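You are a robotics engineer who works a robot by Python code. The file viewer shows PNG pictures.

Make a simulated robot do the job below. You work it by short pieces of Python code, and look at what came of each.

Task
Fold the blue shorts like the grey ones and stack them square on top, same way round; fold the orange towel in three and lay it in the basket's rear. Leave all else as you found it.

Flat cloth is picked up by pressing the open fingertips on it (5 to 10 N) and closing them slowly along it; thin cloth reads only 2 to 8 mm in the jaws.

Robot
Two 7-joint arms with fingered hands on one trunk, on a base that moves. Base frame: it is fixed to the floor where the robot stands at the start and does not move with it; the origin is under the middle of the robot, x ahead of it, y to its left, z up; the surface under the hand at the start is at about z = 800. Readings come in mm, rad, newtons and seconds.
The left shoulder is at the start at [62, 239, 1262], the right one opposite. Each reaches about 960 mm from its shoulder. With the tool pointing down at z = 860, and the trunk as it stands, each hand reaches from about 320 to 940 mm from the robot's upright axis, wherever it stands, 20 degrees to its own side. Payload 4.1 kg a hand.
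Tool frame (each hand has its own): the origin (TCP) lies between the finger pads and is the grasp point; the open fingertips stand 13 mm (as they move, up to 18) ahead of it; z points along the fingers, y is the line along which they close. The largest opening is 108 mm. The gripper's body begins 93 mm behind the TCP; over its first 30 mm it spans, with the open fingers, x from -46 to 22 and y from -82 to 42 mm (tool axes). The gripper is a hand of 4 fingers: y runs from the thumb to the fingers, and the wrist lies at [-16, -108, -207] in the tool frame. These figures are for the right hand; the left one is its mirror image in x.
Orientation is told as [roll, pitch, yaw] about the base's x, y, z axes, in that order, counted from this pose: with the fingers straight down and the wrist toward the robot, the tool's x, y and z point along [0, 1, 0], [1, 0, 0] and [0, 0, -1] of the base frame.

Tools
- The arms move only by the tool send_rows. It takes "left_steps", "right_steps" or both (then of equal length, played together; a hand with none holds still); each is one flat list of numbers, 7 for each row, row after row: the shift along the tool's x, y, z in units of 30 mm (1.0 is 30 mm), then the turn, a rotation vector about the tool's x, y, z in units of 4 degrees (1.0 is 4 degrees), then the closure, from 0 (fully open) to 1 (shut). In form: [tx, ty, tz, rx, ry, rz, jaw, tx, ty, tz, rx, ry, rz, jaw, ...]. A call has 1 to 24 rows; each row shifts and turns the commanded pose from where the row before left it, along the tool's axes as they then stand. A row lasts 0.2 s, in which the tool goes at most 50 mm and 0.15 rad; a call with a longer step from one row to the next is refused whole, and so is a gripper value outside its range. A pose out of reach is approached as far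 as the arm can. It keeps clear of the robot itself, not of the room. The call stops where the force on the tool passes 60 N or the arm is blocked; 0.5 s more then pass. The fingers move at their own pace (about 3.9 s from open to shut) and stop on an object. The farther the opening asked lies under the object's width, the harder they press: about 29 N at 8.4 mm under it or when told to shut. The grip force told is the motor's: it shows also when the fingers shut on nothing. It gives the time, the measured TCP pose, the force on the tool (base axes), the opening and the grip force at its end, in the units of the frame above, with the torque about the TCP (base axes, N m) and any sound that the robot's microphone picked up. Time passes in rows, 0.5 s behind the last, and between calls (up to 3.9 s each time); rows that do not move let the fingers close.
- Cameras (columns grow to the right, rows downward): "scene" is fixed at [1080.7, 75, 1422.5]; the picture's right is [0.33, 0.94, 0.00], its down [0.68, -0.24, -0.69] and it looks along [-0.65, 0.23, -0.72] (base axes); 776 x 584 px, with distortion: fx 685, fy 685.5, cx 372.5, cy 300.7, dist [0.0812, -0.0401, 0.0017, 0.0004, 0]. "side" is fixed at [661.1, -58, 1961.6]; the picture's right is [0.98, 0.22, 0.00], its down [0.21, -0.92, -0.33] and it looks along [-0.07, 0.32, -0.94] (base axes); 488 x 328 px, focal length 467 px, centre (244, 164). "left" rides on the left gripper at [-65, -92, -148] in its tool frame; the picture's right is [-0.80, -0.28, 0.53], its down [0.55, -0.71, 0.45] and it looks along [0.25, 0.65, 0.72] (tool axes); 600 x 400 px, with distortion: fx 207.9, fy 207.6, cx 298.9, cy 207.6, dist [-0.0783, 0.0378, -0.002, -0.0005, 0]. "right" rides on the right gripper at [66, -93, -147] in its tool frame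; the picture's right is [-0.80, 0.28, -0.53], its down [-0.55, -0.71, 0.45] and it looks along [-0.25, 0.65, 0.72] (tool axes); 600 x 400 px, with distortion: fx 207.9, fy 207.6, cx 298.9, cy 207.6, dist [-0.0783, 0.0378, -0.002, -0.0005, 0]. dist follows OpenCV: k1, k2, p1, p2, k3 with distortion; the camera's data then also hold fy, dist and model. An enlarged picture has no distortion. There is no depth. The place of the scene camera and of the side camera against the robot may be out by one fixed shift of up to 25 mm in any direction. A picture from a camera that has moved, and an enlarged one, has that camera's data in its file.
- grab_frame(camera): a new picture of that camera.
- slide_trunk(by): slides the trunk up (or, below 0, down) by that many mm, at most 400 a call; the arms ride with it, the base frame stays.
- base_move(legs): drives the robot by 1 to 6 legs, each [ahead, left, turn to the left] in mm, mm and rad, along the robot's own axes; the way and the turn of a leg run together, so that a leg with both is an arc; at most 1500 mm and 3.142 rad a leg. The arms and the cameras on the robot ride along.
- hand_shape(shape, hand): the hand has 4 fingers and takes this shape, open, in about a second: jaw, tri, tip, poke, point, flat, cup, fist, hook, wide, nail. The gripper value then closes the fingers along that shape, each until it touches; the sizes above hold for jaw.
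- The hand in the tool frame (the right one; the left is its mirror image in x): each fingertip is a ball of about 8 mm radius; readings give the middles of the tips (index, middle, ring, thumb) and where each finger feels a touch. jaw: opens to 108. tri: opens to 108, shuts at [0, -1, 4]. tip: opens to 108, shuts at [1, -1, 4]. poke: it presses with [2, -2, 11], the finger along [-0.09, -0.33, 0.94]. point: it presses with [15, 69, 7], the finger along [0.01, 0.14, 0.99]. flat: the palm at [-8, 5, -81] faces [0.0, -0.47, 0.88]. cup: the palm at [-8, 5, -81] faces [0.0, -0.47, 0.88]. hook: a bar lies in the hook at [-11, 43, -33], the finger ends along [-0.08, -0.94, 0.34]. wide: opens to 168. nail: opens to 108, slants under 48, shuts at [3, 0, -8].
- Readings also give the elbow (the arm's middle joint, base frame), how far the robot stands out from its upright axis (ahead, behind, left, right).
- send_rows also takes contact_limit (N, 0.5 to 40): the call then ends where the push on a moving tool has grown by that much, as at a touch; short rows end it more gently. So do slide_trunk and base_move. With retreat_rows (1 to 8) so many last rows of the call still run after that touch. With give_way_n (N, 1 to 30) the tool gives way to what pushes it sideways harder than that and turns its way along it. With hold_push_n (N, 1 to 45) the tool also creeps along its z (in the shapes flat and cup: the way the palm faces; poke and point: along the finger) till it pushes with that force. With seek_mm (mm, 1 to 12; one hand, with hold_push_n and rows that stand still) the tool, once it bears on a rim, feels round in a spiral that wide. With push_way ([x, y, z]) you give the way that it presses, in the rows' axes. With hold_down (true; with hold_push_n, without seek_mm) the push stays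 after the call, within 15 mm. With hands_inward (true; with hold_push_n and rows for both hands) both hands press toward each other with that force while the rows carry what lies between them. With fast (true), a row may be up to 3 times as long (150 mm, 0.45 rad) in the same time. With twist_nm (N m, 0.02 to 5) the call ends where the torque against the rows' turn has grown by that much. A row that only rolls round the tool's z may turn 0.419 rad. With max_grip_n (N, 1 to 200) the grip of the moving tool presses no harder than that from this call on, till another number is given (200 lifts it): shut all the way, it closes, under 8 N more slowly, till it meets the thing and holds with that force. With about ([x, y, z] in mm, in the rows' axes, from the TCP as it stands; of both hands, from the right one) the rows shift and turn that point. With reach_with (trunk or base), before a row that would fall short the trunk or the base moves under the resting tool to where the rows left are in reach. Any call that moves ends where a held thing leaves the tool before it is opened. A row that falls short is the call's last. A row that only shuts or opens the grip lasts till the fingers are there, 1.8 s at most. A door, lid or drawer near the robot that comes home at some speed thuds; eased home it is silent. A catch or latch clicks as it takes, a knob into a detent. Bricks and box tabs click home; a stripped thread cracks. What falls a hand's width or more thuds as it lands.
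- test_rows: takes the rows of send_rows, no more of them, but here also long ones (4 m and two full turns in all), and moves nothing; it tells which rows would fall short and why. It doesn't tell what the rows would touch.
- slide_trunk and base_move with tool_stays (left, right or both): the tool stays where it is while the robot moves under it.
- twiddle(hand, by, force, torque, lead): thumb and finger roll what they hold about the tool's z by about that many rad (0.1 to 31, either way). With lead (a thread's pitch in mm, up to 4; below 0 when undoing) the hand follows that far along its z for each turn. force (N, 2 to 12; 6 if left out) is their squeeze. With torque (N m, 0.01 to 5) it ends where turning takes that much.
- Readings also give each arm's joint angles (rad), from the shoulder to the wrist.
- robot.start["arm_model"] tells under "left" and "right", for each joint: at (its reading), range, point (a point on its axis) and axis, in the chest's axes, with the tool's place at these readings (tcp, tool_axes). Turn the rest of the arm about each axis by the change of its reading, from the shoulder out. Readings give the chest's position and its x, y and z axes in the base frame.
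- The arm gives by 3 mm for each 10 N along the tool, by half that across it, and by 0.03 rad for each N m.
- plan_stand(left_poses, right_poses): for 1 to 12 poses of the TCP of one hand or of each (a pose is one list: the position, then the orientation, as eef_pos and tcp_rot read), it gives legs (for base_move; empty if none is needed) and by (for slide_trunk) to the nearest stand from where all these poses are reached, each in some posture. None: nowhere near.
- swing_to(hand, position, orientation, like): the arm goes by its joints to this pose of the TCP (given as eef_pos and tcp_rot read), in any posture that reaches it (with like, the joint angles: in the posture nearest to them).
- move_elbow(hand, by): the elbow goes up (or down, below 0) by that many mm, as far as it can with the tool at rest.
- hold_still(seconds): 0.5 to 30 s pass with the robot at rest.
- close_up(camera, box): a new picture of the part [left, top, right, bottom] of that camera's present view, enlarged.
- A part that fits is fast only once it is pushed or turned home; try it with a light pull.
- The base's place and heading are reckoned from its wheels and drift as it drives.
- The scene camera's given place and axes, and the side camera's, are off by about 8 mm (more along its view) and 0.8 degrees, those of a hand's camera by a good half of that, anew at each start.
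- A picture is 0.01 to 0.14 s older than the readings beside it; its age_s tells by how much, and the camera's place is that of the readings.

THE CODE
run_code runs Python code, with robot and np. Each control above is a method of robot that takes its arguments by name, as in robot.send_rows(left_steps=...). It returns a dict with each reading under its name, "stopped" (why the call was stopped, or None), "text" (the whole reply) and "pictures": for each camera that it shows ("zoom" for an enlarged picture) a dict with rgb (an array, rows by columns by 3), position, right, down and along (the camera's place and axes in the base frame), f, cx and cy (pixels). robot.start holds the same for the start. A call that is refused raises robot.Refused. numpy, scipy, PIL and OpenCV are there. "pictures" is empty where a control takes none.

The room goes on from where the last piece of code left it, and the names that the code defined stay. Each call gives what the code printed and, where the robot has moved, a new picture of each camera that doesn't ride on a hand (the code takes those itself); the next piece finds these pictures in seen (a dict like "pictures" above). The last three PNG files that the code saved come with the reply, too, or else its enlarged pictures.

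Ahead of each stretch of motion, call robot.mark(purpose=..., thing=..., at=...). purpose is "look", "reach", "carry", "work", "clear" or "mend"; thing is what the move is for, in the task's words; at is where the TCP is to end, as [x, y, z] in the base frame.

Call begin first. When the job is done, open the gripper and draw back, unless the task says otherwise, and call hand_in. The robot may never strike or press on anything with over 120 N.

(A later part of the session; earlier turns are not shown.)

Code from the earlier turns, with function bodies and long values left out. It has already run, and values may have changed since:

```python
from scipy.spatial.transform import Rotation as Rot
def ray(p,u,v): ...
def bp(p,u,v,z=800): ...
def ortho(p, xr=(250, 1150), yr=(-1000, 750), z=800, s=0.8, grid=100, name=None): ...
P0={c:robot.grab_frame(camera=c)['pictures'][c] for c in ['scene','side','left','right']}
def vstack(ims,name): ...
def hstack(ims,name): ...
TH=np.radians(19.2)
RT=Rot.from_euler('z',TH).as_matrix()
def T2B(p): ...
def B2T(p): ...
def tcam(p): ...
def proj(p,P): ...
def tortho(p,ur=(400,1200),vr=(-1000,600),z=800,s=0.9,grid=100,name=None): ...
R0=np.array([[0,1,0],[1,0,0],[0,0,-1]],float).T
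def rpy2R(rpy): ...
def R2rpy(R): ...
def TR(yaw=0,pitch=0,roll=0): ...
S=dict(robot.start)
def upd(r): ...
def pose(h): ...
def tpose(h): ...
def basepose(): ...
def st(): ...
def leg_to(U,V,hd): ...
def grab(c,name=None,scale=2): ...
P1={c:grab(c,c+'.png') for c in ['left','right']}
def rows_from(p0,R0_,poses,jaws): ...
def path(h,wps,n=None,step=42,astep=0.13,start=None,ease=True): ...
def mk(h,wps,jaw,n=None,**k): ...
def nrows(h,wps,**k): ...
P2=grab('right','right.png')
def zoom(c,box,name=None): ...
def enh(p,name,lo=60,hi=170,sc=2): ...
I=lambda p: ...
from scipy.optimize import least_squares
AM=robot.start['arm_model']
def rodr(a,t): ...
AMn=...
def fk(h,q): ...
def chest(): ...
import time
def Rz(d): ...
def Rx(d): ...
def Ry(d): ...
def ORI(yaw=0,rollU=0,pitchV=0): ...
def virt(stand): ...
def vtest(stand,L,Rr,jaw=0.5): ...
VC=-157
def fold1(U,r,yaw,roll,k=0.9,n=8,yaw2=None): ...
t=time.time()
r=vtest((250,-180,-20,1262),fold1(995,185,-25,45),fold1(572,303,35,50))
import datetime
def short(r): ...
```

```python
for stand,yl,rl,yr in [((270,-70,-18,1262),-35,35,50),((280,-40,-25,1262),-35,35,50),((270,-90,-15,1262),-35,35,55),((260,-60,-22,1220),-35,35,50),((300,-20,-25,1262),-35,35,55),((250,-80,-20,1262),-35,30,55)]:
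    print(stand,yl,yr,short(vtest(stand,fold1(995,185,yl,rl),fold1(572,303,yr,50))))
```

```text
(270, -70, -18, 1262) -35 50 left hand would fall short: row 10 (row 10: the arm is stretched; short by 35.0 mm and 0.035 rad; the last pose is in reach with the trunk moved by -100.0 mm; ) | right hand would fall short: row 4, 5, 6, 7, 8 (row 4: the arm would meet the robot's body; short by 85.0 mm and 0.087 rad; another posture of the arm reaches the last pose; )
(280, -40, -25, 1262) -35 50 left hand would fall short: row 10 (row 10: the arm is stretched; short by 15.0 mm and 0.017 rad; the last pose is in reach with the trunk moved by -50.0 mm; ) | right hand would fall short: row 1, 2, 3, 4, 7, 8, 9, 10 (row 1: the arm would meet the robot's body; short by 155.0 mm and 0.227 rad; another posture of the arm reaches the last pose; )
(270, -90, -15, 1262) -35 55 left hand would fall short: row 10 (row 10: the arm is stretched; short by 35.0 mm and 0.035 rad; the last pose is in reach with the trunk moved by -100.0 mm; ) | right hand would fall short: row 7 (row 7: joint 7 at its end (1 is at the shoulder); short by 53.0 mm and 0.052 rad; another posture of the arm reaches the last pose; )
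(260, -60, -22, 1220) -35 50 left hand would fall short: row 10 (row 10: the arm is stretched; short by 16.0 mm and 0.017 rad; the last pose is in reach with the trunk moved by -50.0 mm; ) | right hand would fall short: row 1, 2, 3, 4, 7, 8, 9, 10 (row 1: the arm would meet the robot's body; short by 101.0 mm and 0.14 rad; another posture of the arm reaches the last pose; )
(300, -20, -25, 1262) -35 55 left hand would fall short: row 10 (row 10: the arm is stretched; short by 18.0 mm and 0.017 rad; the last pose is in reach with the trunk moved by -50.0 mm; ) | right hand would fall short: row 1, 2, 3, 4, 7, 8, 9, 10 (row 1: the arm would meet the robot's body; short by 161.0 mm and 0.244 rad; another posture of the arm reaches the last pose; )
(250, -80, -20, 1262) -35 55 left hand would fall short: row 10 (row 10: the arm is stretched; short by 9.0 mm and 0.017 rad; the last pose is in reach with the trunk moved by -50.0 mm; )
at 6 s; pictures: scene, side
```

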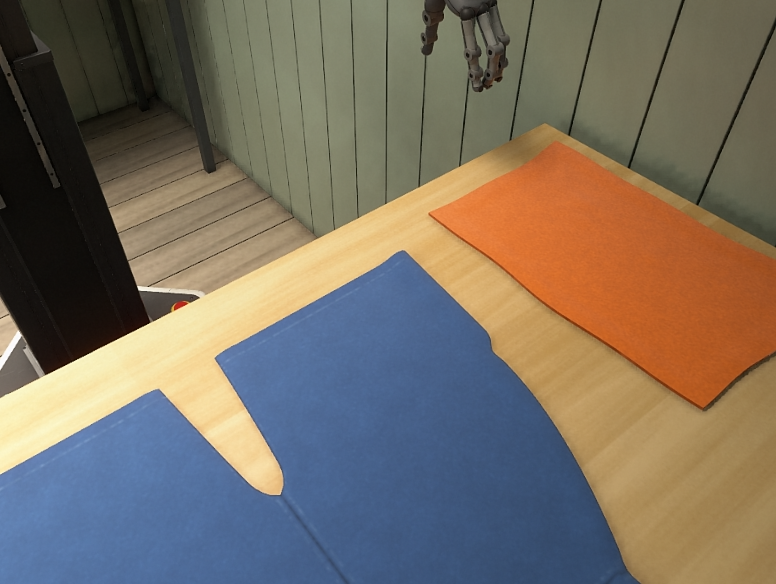

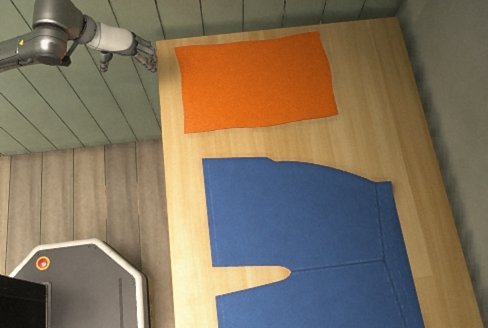

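```python
for stand,yl,rl,yr in [((270,-90,-20,1220),-25,35,80),((280,-120,-20,1220),-25,35,85),((290,-100,-25,1262),-25,35,85),((270,-140,-15,1200),-25,40,80),((260,-160,-20,1200),-25,40,80)]:
    print(stand,yl,yr,short(vtest(stand,fold1(995,180,yl,rl),fold1(568,298,yr,50))))
```

```text
(270, -90, -20, 1220) -25 80 every row is in reach
(280, -120, -20, 1220) -25 85 right hand would fall short: row 6 (row 6: joint 7 at its end (1 is at the shoulder); short by 66.0 mm and 0.052 rad; another posture of the arm reaches the last pose; )
(290, -100, -25, 1262) -25 85 right hand would fall short: row 1, 2, 3, 4 (row 1: the arm would meet the robot's body; short by 110.0 mm and 0.209 rad; another posture of the arm reaches the last pose; )
(270, -140, -15, 1200) -25 80 right hand would fall short: row 6, 7, 8 (row 6: joint 7 at its end (1 is at the shoulder); short by 6.0 mm and 0.0 rad; another posture of the arm reaches the last pose; )
(260, -160, -20, 1200) -25 80 right hand would fall short: row 1, 2, 3, 6, 7 (row 1: the arm would meet the robot's body; short by 47.0 mm and 0.087 rad; another posture of the arm reaches the last pose; )
at 6 s; pictures: scene, side
```

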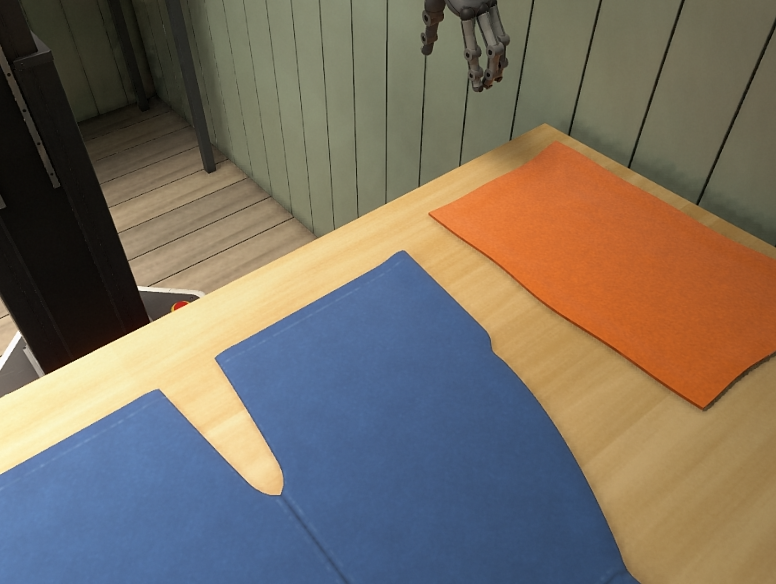

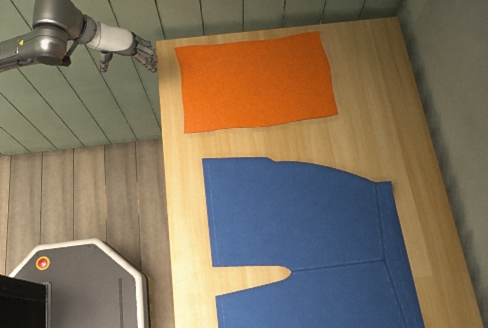

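```python
def fold1(U,r,yaw,roll,k=0.9,n=10,pw=1.6):
    W=[([U,VC+r,900],ORI(yaw)),([U,VC+r,813],ORI(yaw))]
    for i in range(1,n+1):
        f=np.pi*i/n
        W.append(([U,VC+r*np.cos(f),813+25*i/n+k*r*np.sin(f)],ORI(yaw,roll*(i/n)**pw)))
    return W
for stand in [(270,-90,-20,1220),(285,-90,-20,1220),(255,-90,-20,1220),(270,-105,-21.5,1220),(270,-75,-18.5,1220),(270,-90,-20,1190),(265,-95,-19,1200)]:
    print(stand,short(vtest(stand,fold1(997,182,-25,38),fold1(568,298,82,50))))
```

```text
(270, -90, -20, 1220) right hand would fall short: row 7, 8, 9, 10, 11 (row 7: joint 7 at its end (1 is at the shoulder); short by 48.0 mm and 0.052 rad; another posture of the arm reaches the last pose; )
(285, -90, -20, 1220) right hand would fall short: row 7, 8, 9, 10 (row 7: joint 7 at its end (1 is at the shoulder); short by 52.0 mm and 0.035 rad; another posture of the arm reaches the last pose; )
(255, -90, -20, 1220) left hand would fall short: row 12 (row 12: the arm is stretched; short by 11.0 mm and 0.017 rad; the last pose is in reach with the trunk moved by -50.0 mm; ) | right hand would fall short: row 7, 8, 9, 10, 11 (row 7: joint 7 at its end (1 is at the shoulder); short by 88.0 mm and 0.07 rad; another posture of the arm reaches the last pose; )
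(270, -105, -21.5, 1220) right hand would fall short: row 7, 8, 9, 10, 11, 12 (row 7: joint 7 at its end (1 is at the shoulder); short by 63.0 mm and 0.052 rad; another posture of the arm reaches the last pose; )
(270, -75, -18.5, 1220) left hand would fall short: row 12 (row 12: the arm is stretched; short by 23.0 mm and 0.052 rad; the last pose is in reach with the trunk moved by -100.0 mm; ) | right hand would fall short: row 7, 8, 9, 10, 11 (row 7: joint 7 at its end (1 is at the shoulder); short by 75.0 mm and 0.07 rad; another posture of the arm reaches the last pose; )
(270, -90, -20, 1190) left hand would fall short: row 12 (row 12: the arm would meet the other arm; short by 23.0 mm and 0.052 rad; another posture of the arm reaches the last pose; ) | right hand would fall short: row 7, 8, 9, 10, 11, 12 (row 7: joint 7 at its end (1 is at the shoulder); short by 57.0 mm and 0.07 rad; another posture of the arm reaches the last pose; )
(265, -95, -19, 1200) left hand would fall short: row 12 (row 12: the arm would meet the other arm; short by 21.0 mm and 0.052 rad; another posture of the arm reaches the last pose; ) | right hand would fall short: row 7, 8, 9, 10, 11, 12 (row 7: joint 7 at its end (1 is at the shoulder); short by 66.0 mm and 0.052 rad; another posture of the arm reaches the last pose; )
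at 6 s; pictures: scene, side
```

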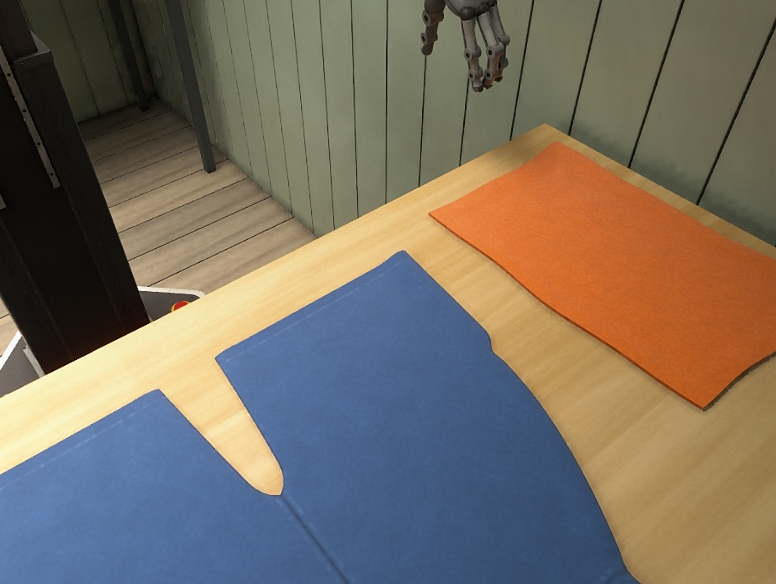

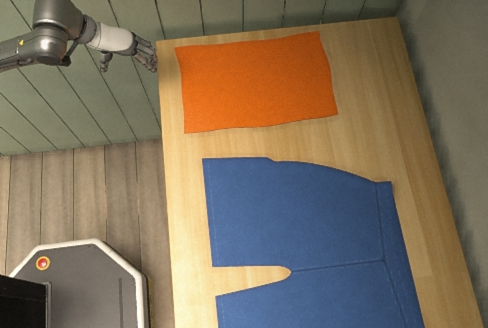

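```python
def to_chest(stand,p,R):
    M=Rz(stand[2]); c=np.array([stand[0],stand[1],0])+M@np.array([4+2,4.7,0])+[0,0,stand[3]-4]
    return M.T@(np.array(p,float)-c), M.T@RT.T@R
def from_chest(stand,P):
    M=Rz(stand[2]); c=np.array([stand[0],stand[1],0])+M@np.array([4+2,4.7,0])+[0,0,stand[3]-4]
    return P@M.T+c
def ik(h,p,R,q0,it=60,elb=None,wq=0.0):
    q=np.array(q0,float); rg=AMn[h]['rg']
    for _ in range(it):
        P,Q,pts,ax=fk(h,q)
        e=np.r_[(p-P)/300,Rot.from_matrix(R@Q.T).as_rotvec()]
        J=np.vstack([np.cross(ax,P-pts).T/300,ax.T])
        Jp=J.T@np.linalg.inv(J@J.T+1e-3*np.eye(6))
        dq=Jp@e
        if wq:
            mid=rg.mean(1); hw=(rg[:,1]-rg[:,0])/2; x=(q-mid)/hw
            dq+=(np.eye(7)-Jp@J)@(-wq*x**5/hw)
        m=np.abs(dq).max()
        if m>0.3: dq*=0.3/m
        q=np.clip(q+dq,rg[:,0]+.02,rg[:,1]-.02)
        if m<1e-4: break
    P,Q,pts,ax=fk(h,q)
    return q,np.linalg.norm(p-P)+300*Rot.from_matrix(R@Q.T).magnitude(),pts
rng=np.random.default_rng(0)
def fam(h,stand,p,R,n=40):
    pc,Rc=to_chest(stand,p,R); out=[]
    rg=AMn[h]['rg']
    for _ in range(n):
        q,e,pts=ik(h,pc,Rc,rng.uniform(rg[:,0],rg[:,1]))
        if e<2: out.append((q,from_chest(stand,pts[3])))
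    out.sort(key=lambda o:(o[0][5]>0,o[1][2])); return out
stand=(270,-90,-20,1220)
W=fold1(568,298,82,50)
for i in (1,4,6,8,11):
    print('--',i,np.round(W[i][0]))
    for q,e in fam('right',stand,*W[i],n=24): print(q.round(2),e.round())
```

```text
-- 1 [568 141 813]
[ 0.18 -0.35 -1.32  1.78  0.3  -1.54 -0.27] [ 373. -205.  874.]
[ 0.96 -0.16 -1.63  1.85  0.63 -1.09  0.47] [ 574. -308.  986.]
[ 1.88 -0.28 -2.09  1.74  0.11 -0.36  1.87] [ 640. -205. 1251.]
[ 1.1  -0.17 -1.44  1.56 -2.21  0.97 -2.98] [ 604. -299. 1031.]
[ 1.29 -0.18 -1.55  1.55 -2.13  0.81 -2.84] [ 631. -289. 1087.]
[ 2.13 -0.38 -1.87  1.57 -2.42  0.24 -1.68] [ 605. -141. 1304.]
-- 4 [ 568.   18. 1037.]
[ 0.62 -0.29 -0.93  2.38  0.8  -1.98  0.15] [ 503. -262.  926.]
[ 1.97  0.37 -1.79  2.37  0.49 -0.43  1.4 ] [ 629. -415. 1382.]
[ 2.17  0.34 -1.96  2.25 -0.15 -0.23  2.12] [ 606. -374. 1443.]
[ 0.62 -0.33 -0.62  2.09 -2.34  1.99  2.89] [ 507. -253.  931.]
[ 0.62 -0.33 -0.62  2.09 -2.34  1.99  2.89] [ 507. -253.  931.]
[ 0.7  -0.25 -0.66  2.08 -2.26  1.89  2.98] [ 530. -284.  943.]
[ 1.1   0.06 -0.89  2.07 -1.99  1.42 -2.98] [ 614. -394. 1052.]
[ 1.1   0.07 -0.9   2.07 -1.98  1.41 -2.98] [ 615. -395. 1054.]
[ 1.73  0.33 -1.37  2.07 -1.78  0.68 -2.68] [ 648. -431. 1299.]
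[ 2.41  0.27 -1.73  2.2  -2.75  0.18 -1.24] [ 560. -304. 1507.]
[ 2.42  0.26 -1.73  2.21 -2.83  0.2  -1.14] [ 557. -300. 1510.]
[ 2.56  0.21 -1.83  2.33  2.84  0.34 -0.46] [ 525. -258. 1535.]
-- 6 [ 568. -157. 1094.]
[ 1.19  0.83 -0.94  2.29 -1.41  0.89  2.98] [ 516. -636. 1174.]
[ 1.34  0.92 -1.15  2.3  -1.32  0.7   2.92] [ 510. -646. 1233.]
[ 1.68  1.01 -1.61  2.33 -1.03  0.35  2.64] [ 500. -637. 1338.]
[ 1.91  1.01 -1.98  2.45 -0.34  0.1   1.88] [ 491. -617. 1400.]
[ 1.92  1.01 -1.99  2.45 -0.32  0.1   1.86] [ 491. -616. 1400.]
-- 8 [ 568. -332. 1047.]
[ 0.38  0.26  0.29  2.47  1.98 -1.99 -0.23] [ 392. -486.  886.]
[ 0.38  0.26  0.29  2.47  1.98 -1.99 -0.23] [ 392. -486.  886.]
[ 1.31  1.5  -1.32  2.4   2.74 -0.66 -1.25] [ 314. -717. 1299.]
[ 1.37  1.5  -1.4   2.4   2.78 -0.65 -1.3 ] [ 318. -714. 1309.]
[ 2.07  1.29 -2.29  2.25 -2.84 -0.68 -2.02] [ 384. -658. 1426.]
[ 2.07  1.29 -2.29  2.25 -2.84 -0.68 -2.02] [ 384. -658. 1426.]
[ 2.07  1.29 -2.29  2.25 -2.84 -0.68 -2.02] [ 384. -658. 1426.]
[ 0.41  0.27  0.17  2.09 -1.4   1.99  2.51] [ 403. -491.  893.]
[ 0.56  1.22 -0.68  2.15 -0.84  0.99  2.01] [ 297. -710. 1118.]
[ 0.74  1.36 -0.97  2.18 -0.67  0.85  1.82] [ 298. -722. 1179.]
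[ 0.95  1.44 -1.27  2.22 -0.5   0.75  1.64] [ 303. -724. 1228.]
[ 1.06  1.47 -1.42  2.24 -0.43  0.72  1.55] [ 306. -723. 1248.]
[ 1.32  1.49 -1.75  2.27 -0.26  0.67  1.36] [ 316. -718. 1288.]
[-0.94  2.55  0.38  2.31  0.56  0.77  0.6 ] [ 362. -631. 1429.]
[-0.94  2.55  0.38  2.31  0.56  0.77  0.6 ] [ 362. -631. 1429.]
-- 11 [ 568. -455.  838.]
[ 0.11  0.42  0.25  1.69  2.04 -1.99 -1.14] [ 272. -512.  874.]
[ 0.11  0.42  0.25  1.69  2.04 -1.99 -1.14] [ 272. -512.  874.]
[ 0.11  0.42  0.25  1.69  2.04 -1.99 -1.14] [ 272. -512.  874.]
[ 0.14  0.81 -0.18  1.66  2.33 -1.61 -1.41] [ 240. -618.  954.]
[ 0.27  1.02 -0.52  1.63  2.57 -1.43 -1.62] [ 255. -669. 1020.]
[ 1.19  1.11 -2.04  1.45 -2.84 -1.36 -2.42] [ 424. -693. 1191.]
[ 1.19  1.11 -2.05  1.45 -2.84 -1.36 -2.43] [ 425. -693. 1191.]
[ 0.13  0.43  0.1   1.3  -1.25  1.99  1.57] [ 282. -517.  877.]
[ 0.13  0.69 -0.28  1.33 -0.94  1.72  1.43] [ 253. -586.  923.]
[ 0.18  0.86 -0.55  1.36 -0.73  1.57  1.3 ] [ 249. -629.  965.]
[ 0.36  1.07 -1.    1.43 -0.4   1.4   1.07] [ 268. -678. 1035.]
[ 0.37  1.08 -1.03  1.44 -0.38  1.39  1.05] [ 270. -680. 1039.]
at 6 s; pictures: none, as the robot has not moved
```

```python
lg=leg_to(272,-92,-20); print(lg)
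robot.mark(purpose='reach',thing='blue shorts',at=T2B([997,25,880]).tolist())
r=upd(robot.base_move(legs=[lg])); st()
P3={c:grab(c) for c in ['left','right']}
hstack([I(P3['left']),I(P3['right'])],'h.png')
Z3=zoom('right',[0,130,400,400])
tortho(P3['right'],ur=(400,1200),vr=(-1100,-200),z=820,s=1.3,name='o.png')
```

```text
[255.95206275414608, 114.889019590347, -0.36896263401595464]
t 8.0 stopped None base (array([267. , -95.8]), np.float64(-20.4)) chest z 1260.8 out [710.0, 290.0, 590.0, 670.0]
left [821.6 265.8 928.9] [ -0.2   0.5 -20.4] F [ 0.2  0.3 -0.5] open 107.6 grip 0.1 elbow [ 414.  398. 1009.] q [-0.372, 0.77, 0.436, 2.318, 0.867, -1.375, 0.169]
right [ 673.6 -790.1 1091.5] [  0.    0.3 -21.7] F [-0.1 -0.2 -0.1] open 107.9 grip 0.1 elbow [ 233. -721. 1340.] q [1.052, 1.658, -1.129, 1.531, -1.492, 0.82, -2.943]
at 8 s; pictures: scene, side, h.png, o.png
```

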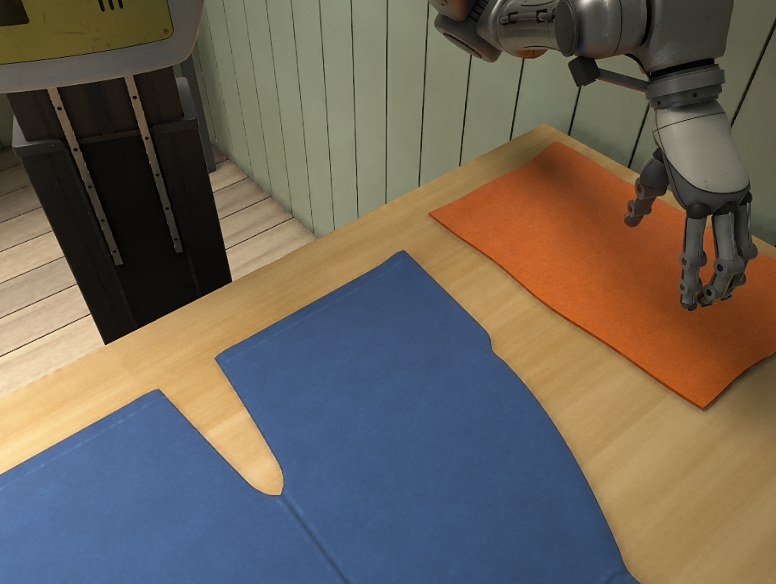

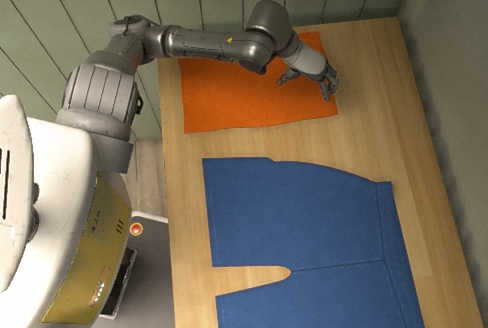

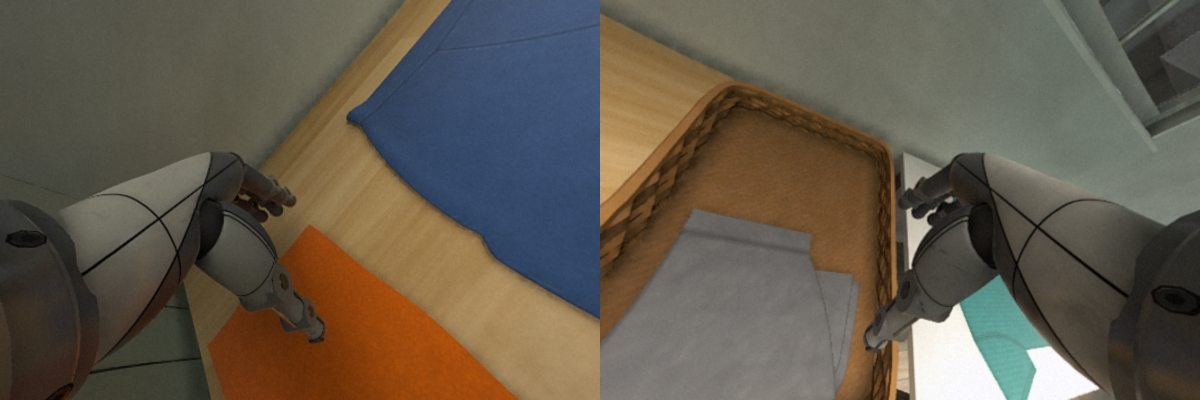

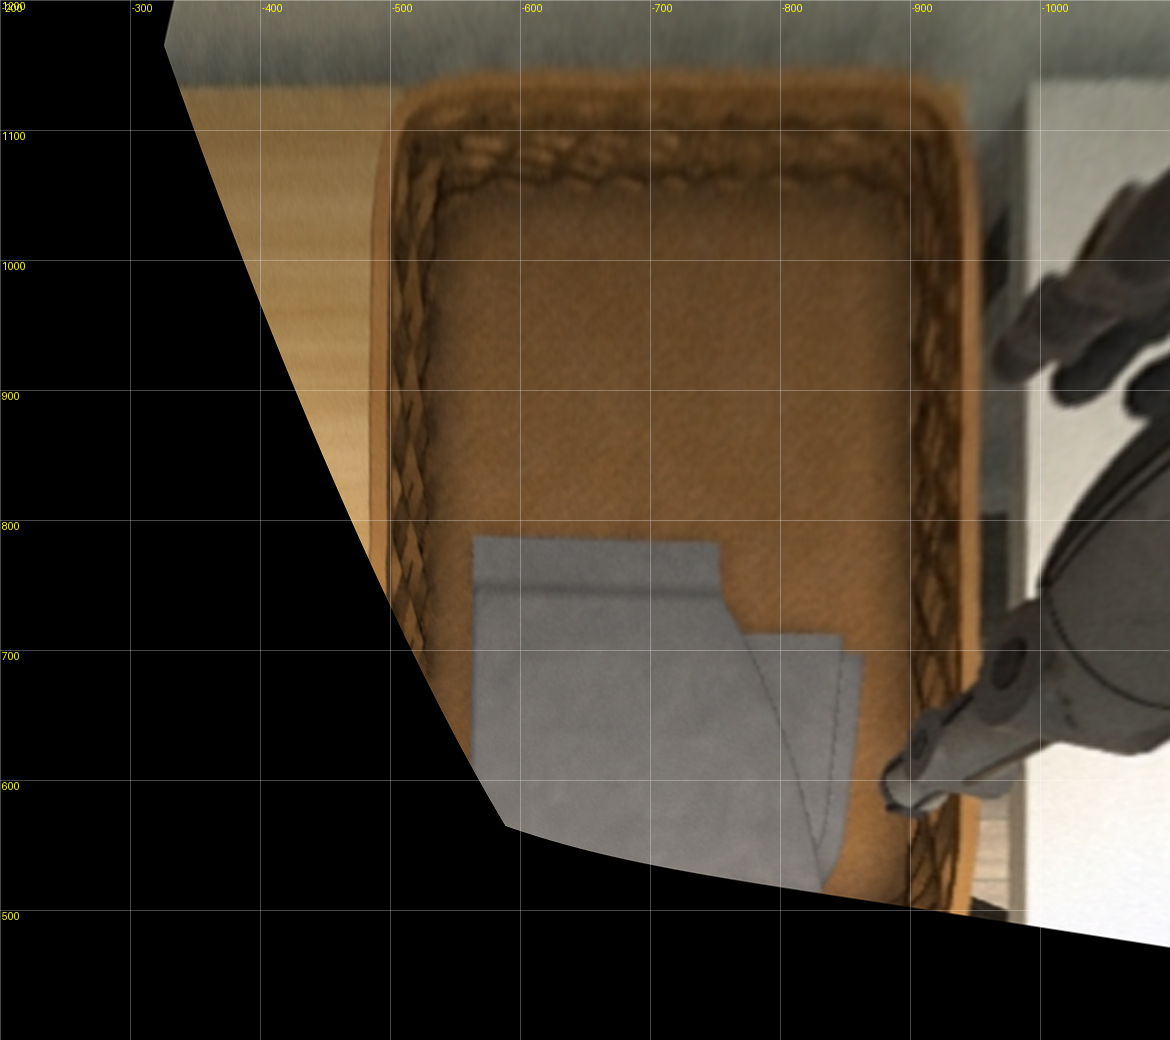

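```python
zl=zoom('left',[325,85,415,145],'z1.png')
a=tortho(P3['left'],ur=(700,1100),vr=(-200,300),z=803,s=1.6,grid=50)
b=tortho(P0['side'],ur=(700,1100),vr=(-200,300),z=803,s=1.6,grid=50)
hstack([a,b],'o.png')
def tri(obs):
    A=np.zeros((3,3));b=np.zeros(3)
    for p,u,v in obs:
        d=ray(p,u,v);M=np.eye(3)-np.outer(d,d);A+=M;b+=M@p['position']
    X=np.linalg.solve(A,b)
    return B2T(X).round(1),[round(float(np.linalg.norm(np.cross(ray(p,u,v),X-p['position']))),1) for p,u,v in obs]
print('waist corner',tri([(P3['left'],346.5,119.5),(P1['left'],352.5,24),(P0['left'],308.5,73.5)]))
print('grey corner',tri([(P3['right'],94,208.5),(P2,217.5,206.5)]), tri([(P3['right'],211,233.5),(P2,286,250)]))
print('hem corner',tri([(P1['left'],422,123),(P1['right'],37,197.5),(P0['left'],453,159)]))
print('towel corner',tri([(P1['left'],392.5,169),(P0['left'],446,220)]),tri([(P1['left'],306,84),(P3['left'],309,225),(P1['right'],187,68.5),(P0['right'],49,21)]))
```

```text
waist corner (array([1025.3,   42.8,  808.9]), [1.1, 3.0, 3.7])
grey corner (array([ 789.7, -563. ,  815.8]), [0.2, 0.2]) (array([ 788.2, -752.8,  811.7]), [1.7, 1.7])
hem corner (array([541.1, 162.1, 805. ]), [1.3, 4.2, 3.7])
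towel corner (array([504.6, 238.6, 795.3]), [2.4, 2.4]) (array([934.4, 252.5, 792.2]), [4.1, 3.8, 6.4, 4.7])
at 8 s; pictures: z1.png, o.png
```

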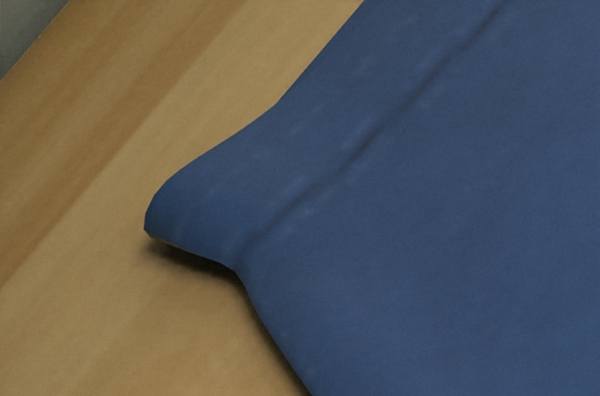

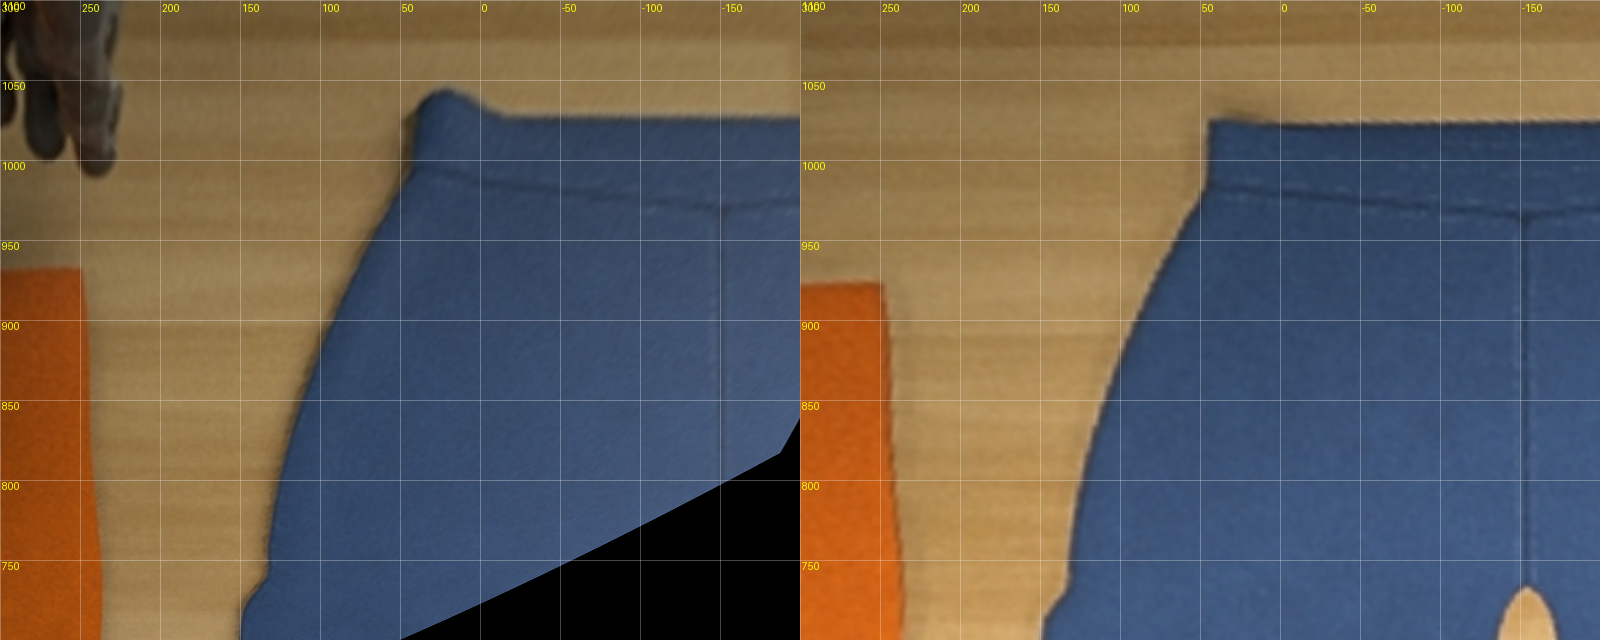

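```python
b,hd=basepose()
for cz,yl,rl in [(1261,-80,35),(1215,-80,35),(1215,-80,45),(1180,-80,45),(1215,-70,45)]:
    W=fold1(998,150,yl,rl); W[0]=([998,20,900],ORI(yl)); W.append(([998,-365,850],ORI(yl,rl)))
    print(cz,yl,rl,short(vtest((b[0],b[1],hd,cz),W,None)))
```

```text
1261 -80 35 left hand would fall short: row 12, 13 (row 12: the arm is stretched; short by 9.0 mm and 0.017 rad; no clear posture reaches the last pose from here; it does with the base 100.0 mm ahead and 0.0 to the left and the trunk moved by -150.0; it does with the tool turned by [-0.175, -0.436, -0.244] rad about the base axes; )
1215 -80 35 left hand would fall short: row 13 (row 13: the arm is stretched; short by 48.0 mm and 0.0 rad; no clear posture reaches the last pose from here; it does with the base 100.0 mm ahead and 0.0 to the left; it does with the tool turned by [-0.175, -0.436, -0.244] rad about the base axes; )
1215 -80 45 left hand would fall short: row 12, 13 (row 12: the arm is stretched; short by 28.0 mm and 0.087 rad; no clear posture reaches the last pose from here; it does with the base 71.0 mm ahead and -71.0 to the left and the trunk moved by -150.0; it does with the tool turned by [-0.175, -0.384, -0.297] rad about the base axes; )
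1180 -80 45 left hand would fall short: row 12, 13 (row 12: the arm is stretched; short by 19.0 mm and 0.052 rad; no clear posture reaches the last pose from here; it does with the base 71.0 mm ahead and -71.0 to the left and the trunk moved by -150.0; it does with the tool turned by [-0.175, -0.384, -0.297] rad about the base axes; )
1215 -70 45 left hand would fall short: row 12, 13 (row 12: the arm is stretched; short by 9.0 mm and 0.035 rad; no clear posture reaches the last pose from here; it does with the base 100.0 mm ahead and 0.0 to the left and the trunk moved by -150.0; it does with the tool turned by [-0.105, -0.384, -0.332] rad about the base axes; )
at 8 s; pictures: scene, side
```

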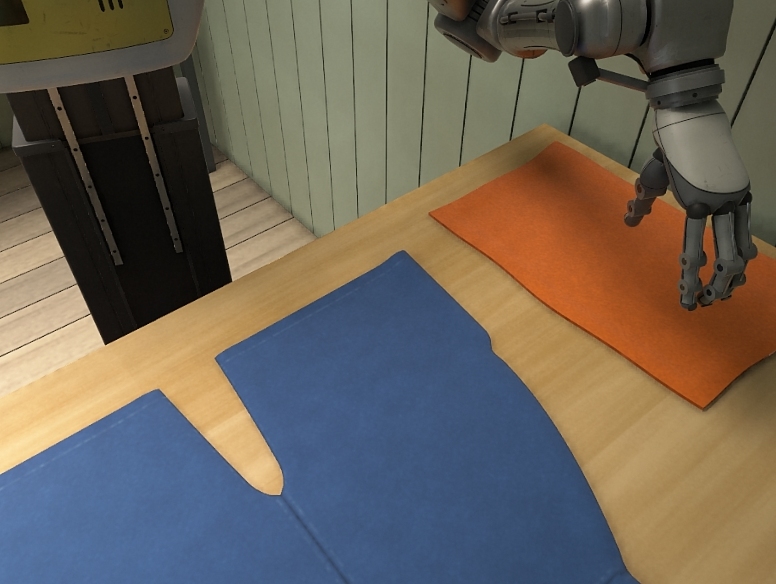

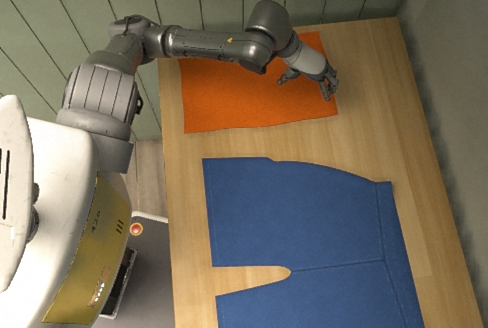

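```python
W=fold1(998,150,-78,38); W[0]=([998,20,900],ORI(-78))
W=[(p,R) for p,R in W[:2]]+[(W[i+1][0],ORI(-78,38*(i/10)**1.6,12*(i/10)**2)) for i in range(1,11)]+[([998,-365,850],ORI(-78,22,12))]
print(short(vtest((b[0],b[1],hd,1260.8),W,None)))
print(short(vtest((b[0],b[1],hd,1260.8),[([998,20,900],ORI(-78)),([998,20,813],ORI(-78)),([998,-9,813],ORI(-78))],[([566,138,900],ORI(85)),([566,138,813],ORI(85)),([566,108,813],ORI(85))])))
stand=(b[0],b[1],hd,1260.8)
q=np.array([0.96,-0.16,-1.63,1.85,0.63,-1.09,0.47])
for p,R in [([566,138,880],ORI(85))]+fold1(566,270,85,50)[1:]:
    q,e,pts=ik('right',*to_chest(stand,p,R),q,wq=0.1,it=30); print(np.round(p),q.round(2),round(e,1),from_chest(stand,pts[3]).round())
```

```text
every row is in reach
every row is in reach
[566 138 880] [ 1.06 -0.17 -1.6   1.88  0.72 -1.07  0.46] 0.0 [ 590. -311. 1056.]
[566 113 813] [ 0.95 -0.1  -1.7   1.82  0.64 -0.97  0.4 ] 0.0 [ 567. -338. 1022.]
[566. 100. 891.] [ 1.07 -0.06 -1.59  2.    0.71 -1.07  0.48] 0.0 [ 594. -353. 1060.]
[566.  61. 961.] [ 1.17  0.07 -1.49  2.2   0.79 -1.1   0.54] 0.0 [ 614. -396. 1101.]
[ 566.    2. 1017.] [ 1.22  0.26 -1.39  2.4   0.88 -1.06  0.55] 0.0 [ 613. -466. 1138.]
[ 566.  -74. 1054.] [ 1.21  0.54 -1.29  2.49  1.01 -0.94  0.46] 52.6 [ 576. -560. 1170.]
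[ 566. -157. 1068.] [ 1.13  0.89 -1.19  2.49  1.28 -0.75  0.18] 128.9 [ 486. -658. 1200.]
[ 566. -240. 1059.] [ 1.04  1.18 -1.08  2.49  1.8  -0.6  -0.39] 98.8 [ 386. -712. 1233.]
[ 566. -316. 1027.] [ 0.76  1.3  -0.86  2.43  2.27 -0.74 -0.97] 0.0 [ 311. -725. 1209.]
[ 566. -375.  976.] [ 0.48  1.25 -0.67  2.19  2.44 -0.98 -1.3 ] 0.0 [ 266. -716. 1155.]
[ 566. -414.  911.] [ 0.3   1.08 -0.55  1.91  2.45 -1.23 -1.49] 0.0 [ 248. -687. 1084.]
[ 566. -427.  838.] [ 0.23  0.88 -0.49  1.61  2.42 -1.47 -1.63] 0.0 [ 256. -643. 1016.]
at 8 s; pictures: scene, side
```

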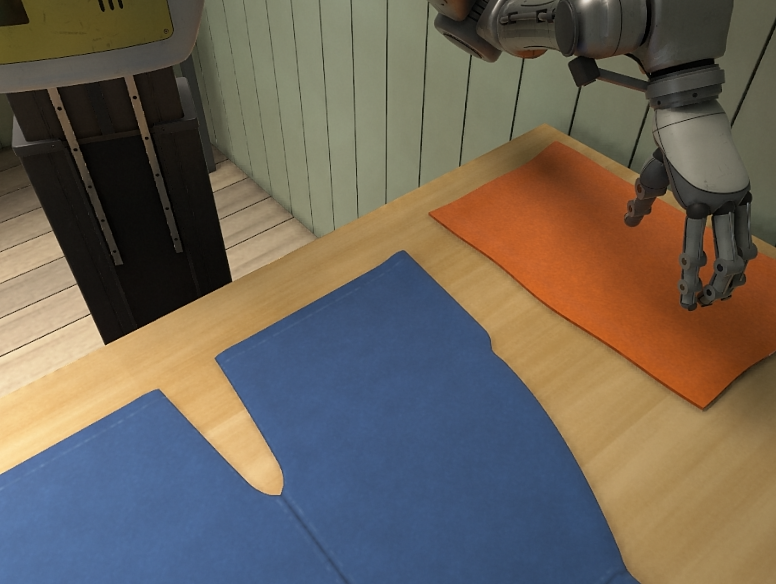

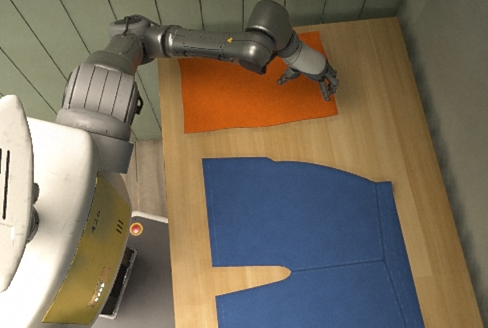

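```python
def ik2(h,p,R,q0,w=0.003,marg=0.05):
    rg=AMn[h]['rg']; q0=np.clip(q0,rg[:,0]+marg+1e-3,rg[:,1]-marg-1e-3)
    def f(q):
        P,Q,_,_=fk(h,q); return np.r_[(p-P)/300,Rot.from_matrix(R@Q.T).as_rotvec(),w*(q-q0)]
    s=least_squares(f,q0,bounds=(rg[:,0]+marg,rg[:,1]-marg)); P,Q,pts,_=fk(h,s.x)
    return s.x,np.linalg.norm(p-P)+300*Rot.from_matrix(R@Q.T).magnitude(),pts
def arcR(yaw0,yawm,pm,roll,pw,k,r=270,U=566,n=12):
    W=[]
    for i in range(n+1):
        f=np.pi*i/n; W.append(([U,VC+r*np.cos(f),813+20*i/n+k*r*np.sin(f)],ORI(yaw0+(yawm-yaw0)*np.sin(f),roll*(i/n)**pw,pm*np.sin(f))))
    return W
for args in [(85,85,0,50,1.6,0.9),(85,85,-15,50,1.6,0.9),(85,95,-15,50,1.6,0.9),(85,85,-20,50,1.0,0.9),(85,85,-25,50,1.6,0.9)]:
    q=np.array([0.96,-0.16,-1.63,1.85,0.63,-1.09,0.47]); print(args)
    for p,R in arcR(*args)[::2]:
        q,e,pts=ik2('right',*to_chest(stand,p,R),q); print('  ',np.round(p),q.round(2),round(e,1),from_chest(stand,pts[3]).round())
```

```text
(85, 85, 0, 50, 1.6, 0.9)
   [566. 113. 813.] [ 0.93 -0.1  -1.69  1.82  0.64 -0.99  0.38] 0.0 [ 563. -338. 1018.]
   [566.  77. 938.] [ 1.08  0.   -1.49  2.13  0.76 -1.15  0.47] 0.0 [ 598. -376. 1067.]
   [ 566.  -22. 1030.] [ 1.12  0.3  -1.28  2.46  0.94 -1.14  0.46] 0.0 [ 593. -486. 1110.]
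   [ 566. -157. 1066.] [ 0.5   0.01 -0.39  2.46  1.38 -1.96 -0.14] 57.2 [ 460. -391.  933.]
   [ 566. -292. 1037.] [ 0.3   0.44 -0.06  2.46  1.81 -1.7  -0.45] 12.5 [ 338. -537.  935.]
   [ 566. -391.  951.] [ 0.11  0.45  0.13  2.13  1.96 -1.82 -0.89] 0.0 [ 264. -526.  919.]
   [ 566. -427.  833.] [ 0.09  0.38  0.14  1.64  1.97 -1.96 -1.3 ] 0.0 [ 266. -502.  907.]
(85, 85, -15, 50, 1.6, 0.9)
   [566. 113. 813.] [ 0.93 -0.1  -1.69  1.82  0.64 -0.99  0.38] 0.0 [ 563. -338. 1018.]
   [566.  77. 938.] [ 1.09  0.01 -1.44  2.09  0.93 -1.1   0.44] 0.0 [ 600. -379. 1072.]
   [ 566.  -22. 1030.] [ 1.11  0.31 -1.2   2.36  1.22 -1.1   0.42] 0.0 [ 592. -488. 1110.]
   [ 566. -157. 1066.] [ 0.51  0.04 -0.37  2.46  1.5  -1.96  0.1 ] 10.3 [ 459. -403.  935.]
   [ 566. -292. 1037.] [ 0.32  0.24  0.03  2.41  1.83 -1.96 -0.21] 0.0 [ 372. -476.  915.]
   [ 566. -391.  951.] [ 0.14  0.35  0.19  2.1   1.93 -1.96 -0.73] 0.0 [ 290. -498.  907.]
   [ 566. -427.  833.] [ 0.09  0.38  0.14  1.64  1.97 -1.96 -1.3 ] 0.0 [ 266. -502.  907.]
(85, 95, -15, 50, 1.6, 0.9)
   [566. 113. 813.] [ 0.93 -0.1  -1.69  1.82  0.64 -0.99  0.38] 0.0 [ 563. -338. 1018.]
   [566.  77. 938.] [ 1.11  0.02 -1.43  2.07  1.01 -1.06  0.33] 0.0 [ 605. -380. 1081.]
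   [ 566.  -22. 1030.] [ 1.13  0.31 -1.18  2.32  1.37 -1.06  0.21] 0.0 [ 596. -489. 1118.]
   [ 566. -157. 1066.] [ 0.96  0.69 -0.87  2.45  1.78 -1.07 -0.12] 0.0 [ 500. -617. 1118.]
   [ 566. -292. 1037.] [ 0.6   0.96 -0.55  2.35  2.13 -1.17 -0.64] 0.0 [ 352. -682. 1095.]
   [ 566. -391.  951.] [ 0.29  0.98 -0.38  2.05  2.28 -1.34 -1.15] 0.0 [ 260. -671. 1055.]
   [ 566. -427.  833.] [ 0.18  0.79 -0.36  1.6   2.32 -1.54 -1.57] 0.0 [ 250. -621.  990.]
(85, 85, -20, 50, 1.0, 0.9)
   [566. 113. 813.] [ 0.93 -0.1  -1.69  1.82  0.64 -0.99  0.38] 0.0 [ 563. -338. 1018.]
   [566.  77. 938.] [ 1.04  0.06 -1.44  2.1   0.93 -1.01  0.41] 0.0 [ 590. -398. 1059.]
   [ 566.  -22. 1030.] [ 1.04  0.37 -1.2   2.36  1.25 -0.95  0.38] 0.0 [ 570. -512. 1092.]
   [ 566. -157. 1066.] [ 0.44  0.12 -0.35  2.46  1.57 -1.79  0.09] 0.4 [ 430. -429.  924.]
   [ 566. -292. 1037.] [ 0.28  0.28  0.03  2.35  1.89 -1.86 -0.22] 0.0 [ 351. -485.  912.]
   [ 566. -391.  951.] [ 0.14  0.33  0.21  2.05  1.97 -1.96 -0.71] 0.0 [ 290. -492.  904.]
   [ 566. -427.  833.] [ 0.09  0.38  0.14  1.64  1.97 -1.96 -1.3 ] 0.0 [ 266. -502.  907.]
(85, 85, -25, 50, 1.6, 0.9)
   [566. 113. 813.] [ 0.93 -0.1  -1.69  1.82  0.64 -0.99  0.38] 0.0 [ 563. -338. 1018.]
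   [566.  77. 938.] [ 1.08  0.02 -1.41  2.05  1.04 -1.09  0.4 ] 0.0 [ 600. -380. 1072.]
   [ 566.  -22. 1030.] [ 1.09  0.3  -1.14  2.28  1.4  -1.11  0.37] 0.0 [ 589. -485. 1102.]
   [ 566. -157. 1066.] [ 0.92  0.66 -0.84  2.42  1.77 -1.12  0.13] 0.0 [ 496. -611. 1102.]
   [ 566. -292. 1037.] [ 0.57  0.93 -0.52  2.34  2.08 -1.2  -0.37] 0.0 [ 351. -675. 1081.]
   [ 566. -391.  951.] [ 0.25  0.93 -0.32  2.05  2.23 -1.36 -0.96] 0.0 [ 256. -660. 1039.]
   [ 566. -427.  833.] [ 0.15  0.74 -0.28  1.61  2.26 -1.6  -1.52] 0.0 [ 247. -605.  975.]
at 8 s; pictures: none, as the robot has not moved
```

```python
qg,e,pts=ik2('right',*to_chest(stand,[566,130,920],ORI(85)),np.array([1.1,-0.15,-1.6,1.9,0.7,-1.05,0.5])); print(qg.round(2),e)
q0=np.array(S['right_joint angles'])
for t in np.linspace(0,1,11):
    P,Q,pts,_=fk('right',q0+(qg-q0)*t); print(round(t,1),from_chest(stand,P).round(),(Rz(stand[2])@Q[:,2]).round(2),from_chest(stand,pts[3]).round(),from_chest(stand,pts[5]).round())
rl=mk('left',[([998,20,870],ORI(-78))],0.45)
n=len(rl)//7; print(n, short(robot.test_rows(left_steps=rl)))
```

```text
[ 1.15 -0.14 -1.54  1.96  0.78 -1.11  0.51] 0.0008216062079923869
0.0 [ 673. -790. 1092.] [ 0.  0. -1.] [ 239. -723. 1336.] [ 566. -765. 1298.]
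0.1 [ 773. -644. 1086.] [ 0.22  0.48 -0.85] [ 297. -729. 1298.] [ 626. -705. 1258.]
0.2 [ 840. -514. 1112.] [ 0.33  0.83 -0.45] [ 355. -721. 1261.] [ 675. -636. 1224.]
0.3 [ 886. -413. 1144.] [0.43 0.9  0.02] [ 412. -702. 1226.] [ 712. -560. 1196.]
0.4 [ 921. -334. 1159.] [0.58 0.73 0.36] [ 464. -670. 1193.] [ 738. -479. 1173.]
0.5 [ 943. -261. 1144.] [0.78 0.46 0.42] [ 511. -628. 1163.] [ 750. -393. 1154.]
0.6 [ 942. -180. 1100.] [0.95 0.24 0.19] [ 550. -577. 1137.] [ 748. -304. 1139.]
0.7 [ 904.  -87. 1040.] [ 0.97  0.15 -0.21] [ 580. -518. 1116.] [ 730. -215. 1129.]
0.8 [824.   7. 983.] [ 0.77  0.15 -0.63] [ 600. -454. 1100.] [ 694. -128. 1123.]
0.9 [706.  84. 941.] [ 0.4   0.12 -0.91] [ 610. -386. 1090.] [ 642.  -48. 1123.]
1.0 [566. 130. 920.] [ 0.  0. -1.] [ 608. -317. 1085.] [ 573.   21. 1127.]
9 every row is in reach
at 8 s; pictures: scene, side
```

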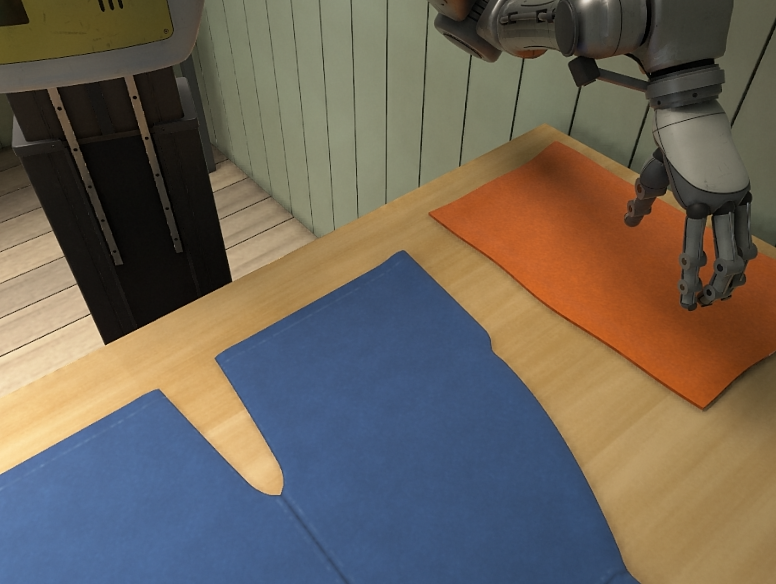

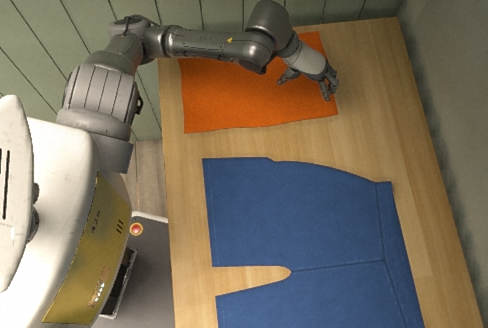

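```python
def arcL(yaw=-78,roll=38,pit=12,k=0.9,r=150,U=998,n=12):
    return [([U,VC+r*np.cos(np.pi*i/n),813+20*i/n+k*r*np.sin(np.pi*i/n)],ORI(yaw,roll*(i/n)**1.6,pit*(i/n)**2)) for i in range(n+1)]
for args in [(80,80,0,50,1.0,0.9),(80,60,0,50,1.0,0.9),(80,80,-15,50,1.0,0.9),(80,95,-15,50,1.6,0.9),(80,60,-15,50,1.0,0.9),(70,70,0,50,1.0,0.9),(70,50,0,50,1.0,0.9),(80,80,0,55,0.7,0.9)]:
    WR=[([566,138,900],ORI(args[0])),([566,138,813],ORI(args[0]))]+arcR(*args)
    WL=[([998,20,900],ORI(-78)),([998,20,813],ORI(-78))]+arcL()
    print(args,short(vtest(stand,WL,WR)))
```

```text
(80, 80, 0, 50, 1.0, 0.9) every row is in reach
(80, 60, 0, 50, 1.0, 0.9) every row is in reach
(80, 80, -15, 50, 1.0, 0.9) right hand would fall short: row 8, 9, 10, 11, 12, 13 (row 8: joint 7 at its end (1 is at the shoulder); short by 64.0 mm and 0.07 rad; another posture of the arm reaches the last pose; )
(80, 95, -15, 50, 1.6, 0.9) right hand would fall short: row 6, 7, 8, 9, 10, 11, 12, 13, 14 (row 6: joint 7 at its end (1 is at the shoulder); short by 45.0 mm and 0.087 rad; another posture of the arm reaches the last pose; )
(80, 60, -15, 50, 1.0, 0.9) right hand would fall short: row 10, 11, 12, 13, 14, 15 (row 10: joint 7 at its end (1 is at the shoulder); short by 42.0 mm and 0.052 rad; another posture of the arm reaches the last pose; )
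(70, 70, 0, 50, 1.0, 0.9) right hand would fall short: row 1, 2, 3, 4, 5 (row 1: the arm would meet the robot's body; short by 85.0 mm and 0.157 rad; another posture of the arm reaches the last pose; )
(70, 50, 0, 50, 1.0, 0.9) right hand would fall short: row 1, 2, 3, 4, 5, 6, 11 (row 1: the arm would meet the robot's body; short by 85.0 mm and 0.157 rad; another posture of the arm reaches the last pose; )
(80, 80, 0, 55, 0.7, 0.9) every row is in reach
at 8 s; pictures: scene, side
```

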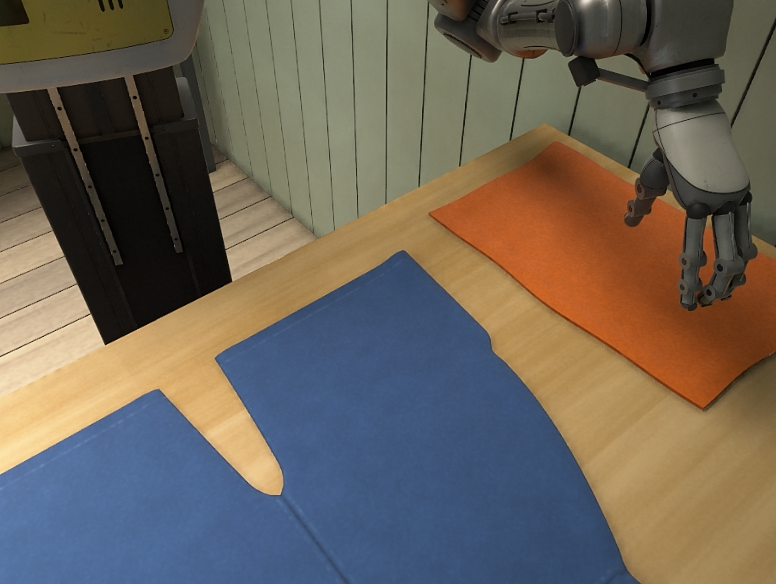

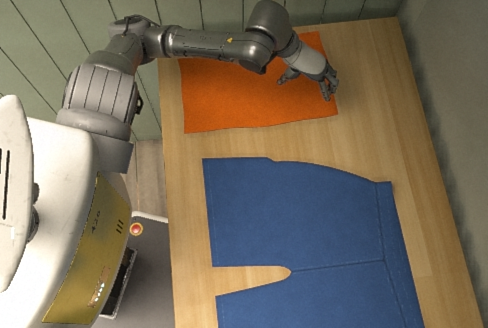

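```python
rr=mk('right',[([625,-250,1000],ORI(50)),([575,100,900],ORI(82)),([566,136,860],ORI(83))],np.linspace(0.04,0.45,24),n=24,step=45)
rl=mk('left',[([990,50,895],ORI(-72)),([998,20,860],ORI(-80))],np.linspace(0.04,0.45,24),n=24)
A=np.array(rr).reshape(-1,7); print(np.linalg.norm(A[:,:3],axis=1).max()*30)
t=robot.test_rows(left_steps=rl,right_steps=rr); print(short(t))
if 'every row' in t['text']:
    robot.mark(purpose='reach',thing='blue shorts, left hem and waist corners',at=T2B([566,136,815]).tolist())
    r=upd(robot.send_rows(left_steps=rl,right_steps=rr)); st()
    print(S['left_fingertips'],S['right_fingertips'])
    P4={c:grab(c) for c in ['left','right']}
    hstack([I(P4['left']),I(P4['right'])],'h.png')
    hstack([tortho(P4['left'],ur=(850,1100),vr=(-150,150),z=803,s=2.2,grid=50),tortho(P4['right'],ur=(450,700),vr=(0,300),z=803,s=2.2,grid=50)],'o.png')
```

```text
41.99436288012682
every row is in reach
t 13.9 stopped None base (array([266.6, -95.9]), np.float64(-20.29)) chest z 1260.5 out [710.0, 290.0, 570.0, 320.0]
left [995.9  20.1 862.7] [  0.   0. -80.] F [-1.4  1.4 -0.2] open 59.7 grip 0.0 elbow [ 678.  270. 1029.] q [0.459, 0.763, -0.229, 1.581, 1.272, -1.349, -0.71]
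right [564.3 136.1 860.5] [-0.2 -0.1 83.1] F [-0.3 -0.4  1.3] open 59.4 grip 0.1 elbow [ 627. -291. 1147.] q [1.344, -0.178, -1.567, 1.552, -2.1, 0.777, -2.833]
[[-8.1, 37.5, 4.0], [10.2, 37.0, 4.3], [26.9, 37.7, -0.1], [4.6, -37.6, 3.2]] [[8.5, 36.3, 4.3], [-10.3, 38.5, 3.4], [-27.1, 37.6, -0.1], [-4.3, -36.8, 3.3]]
at 14 s; pictures: scene, side, h.png, o.png
```

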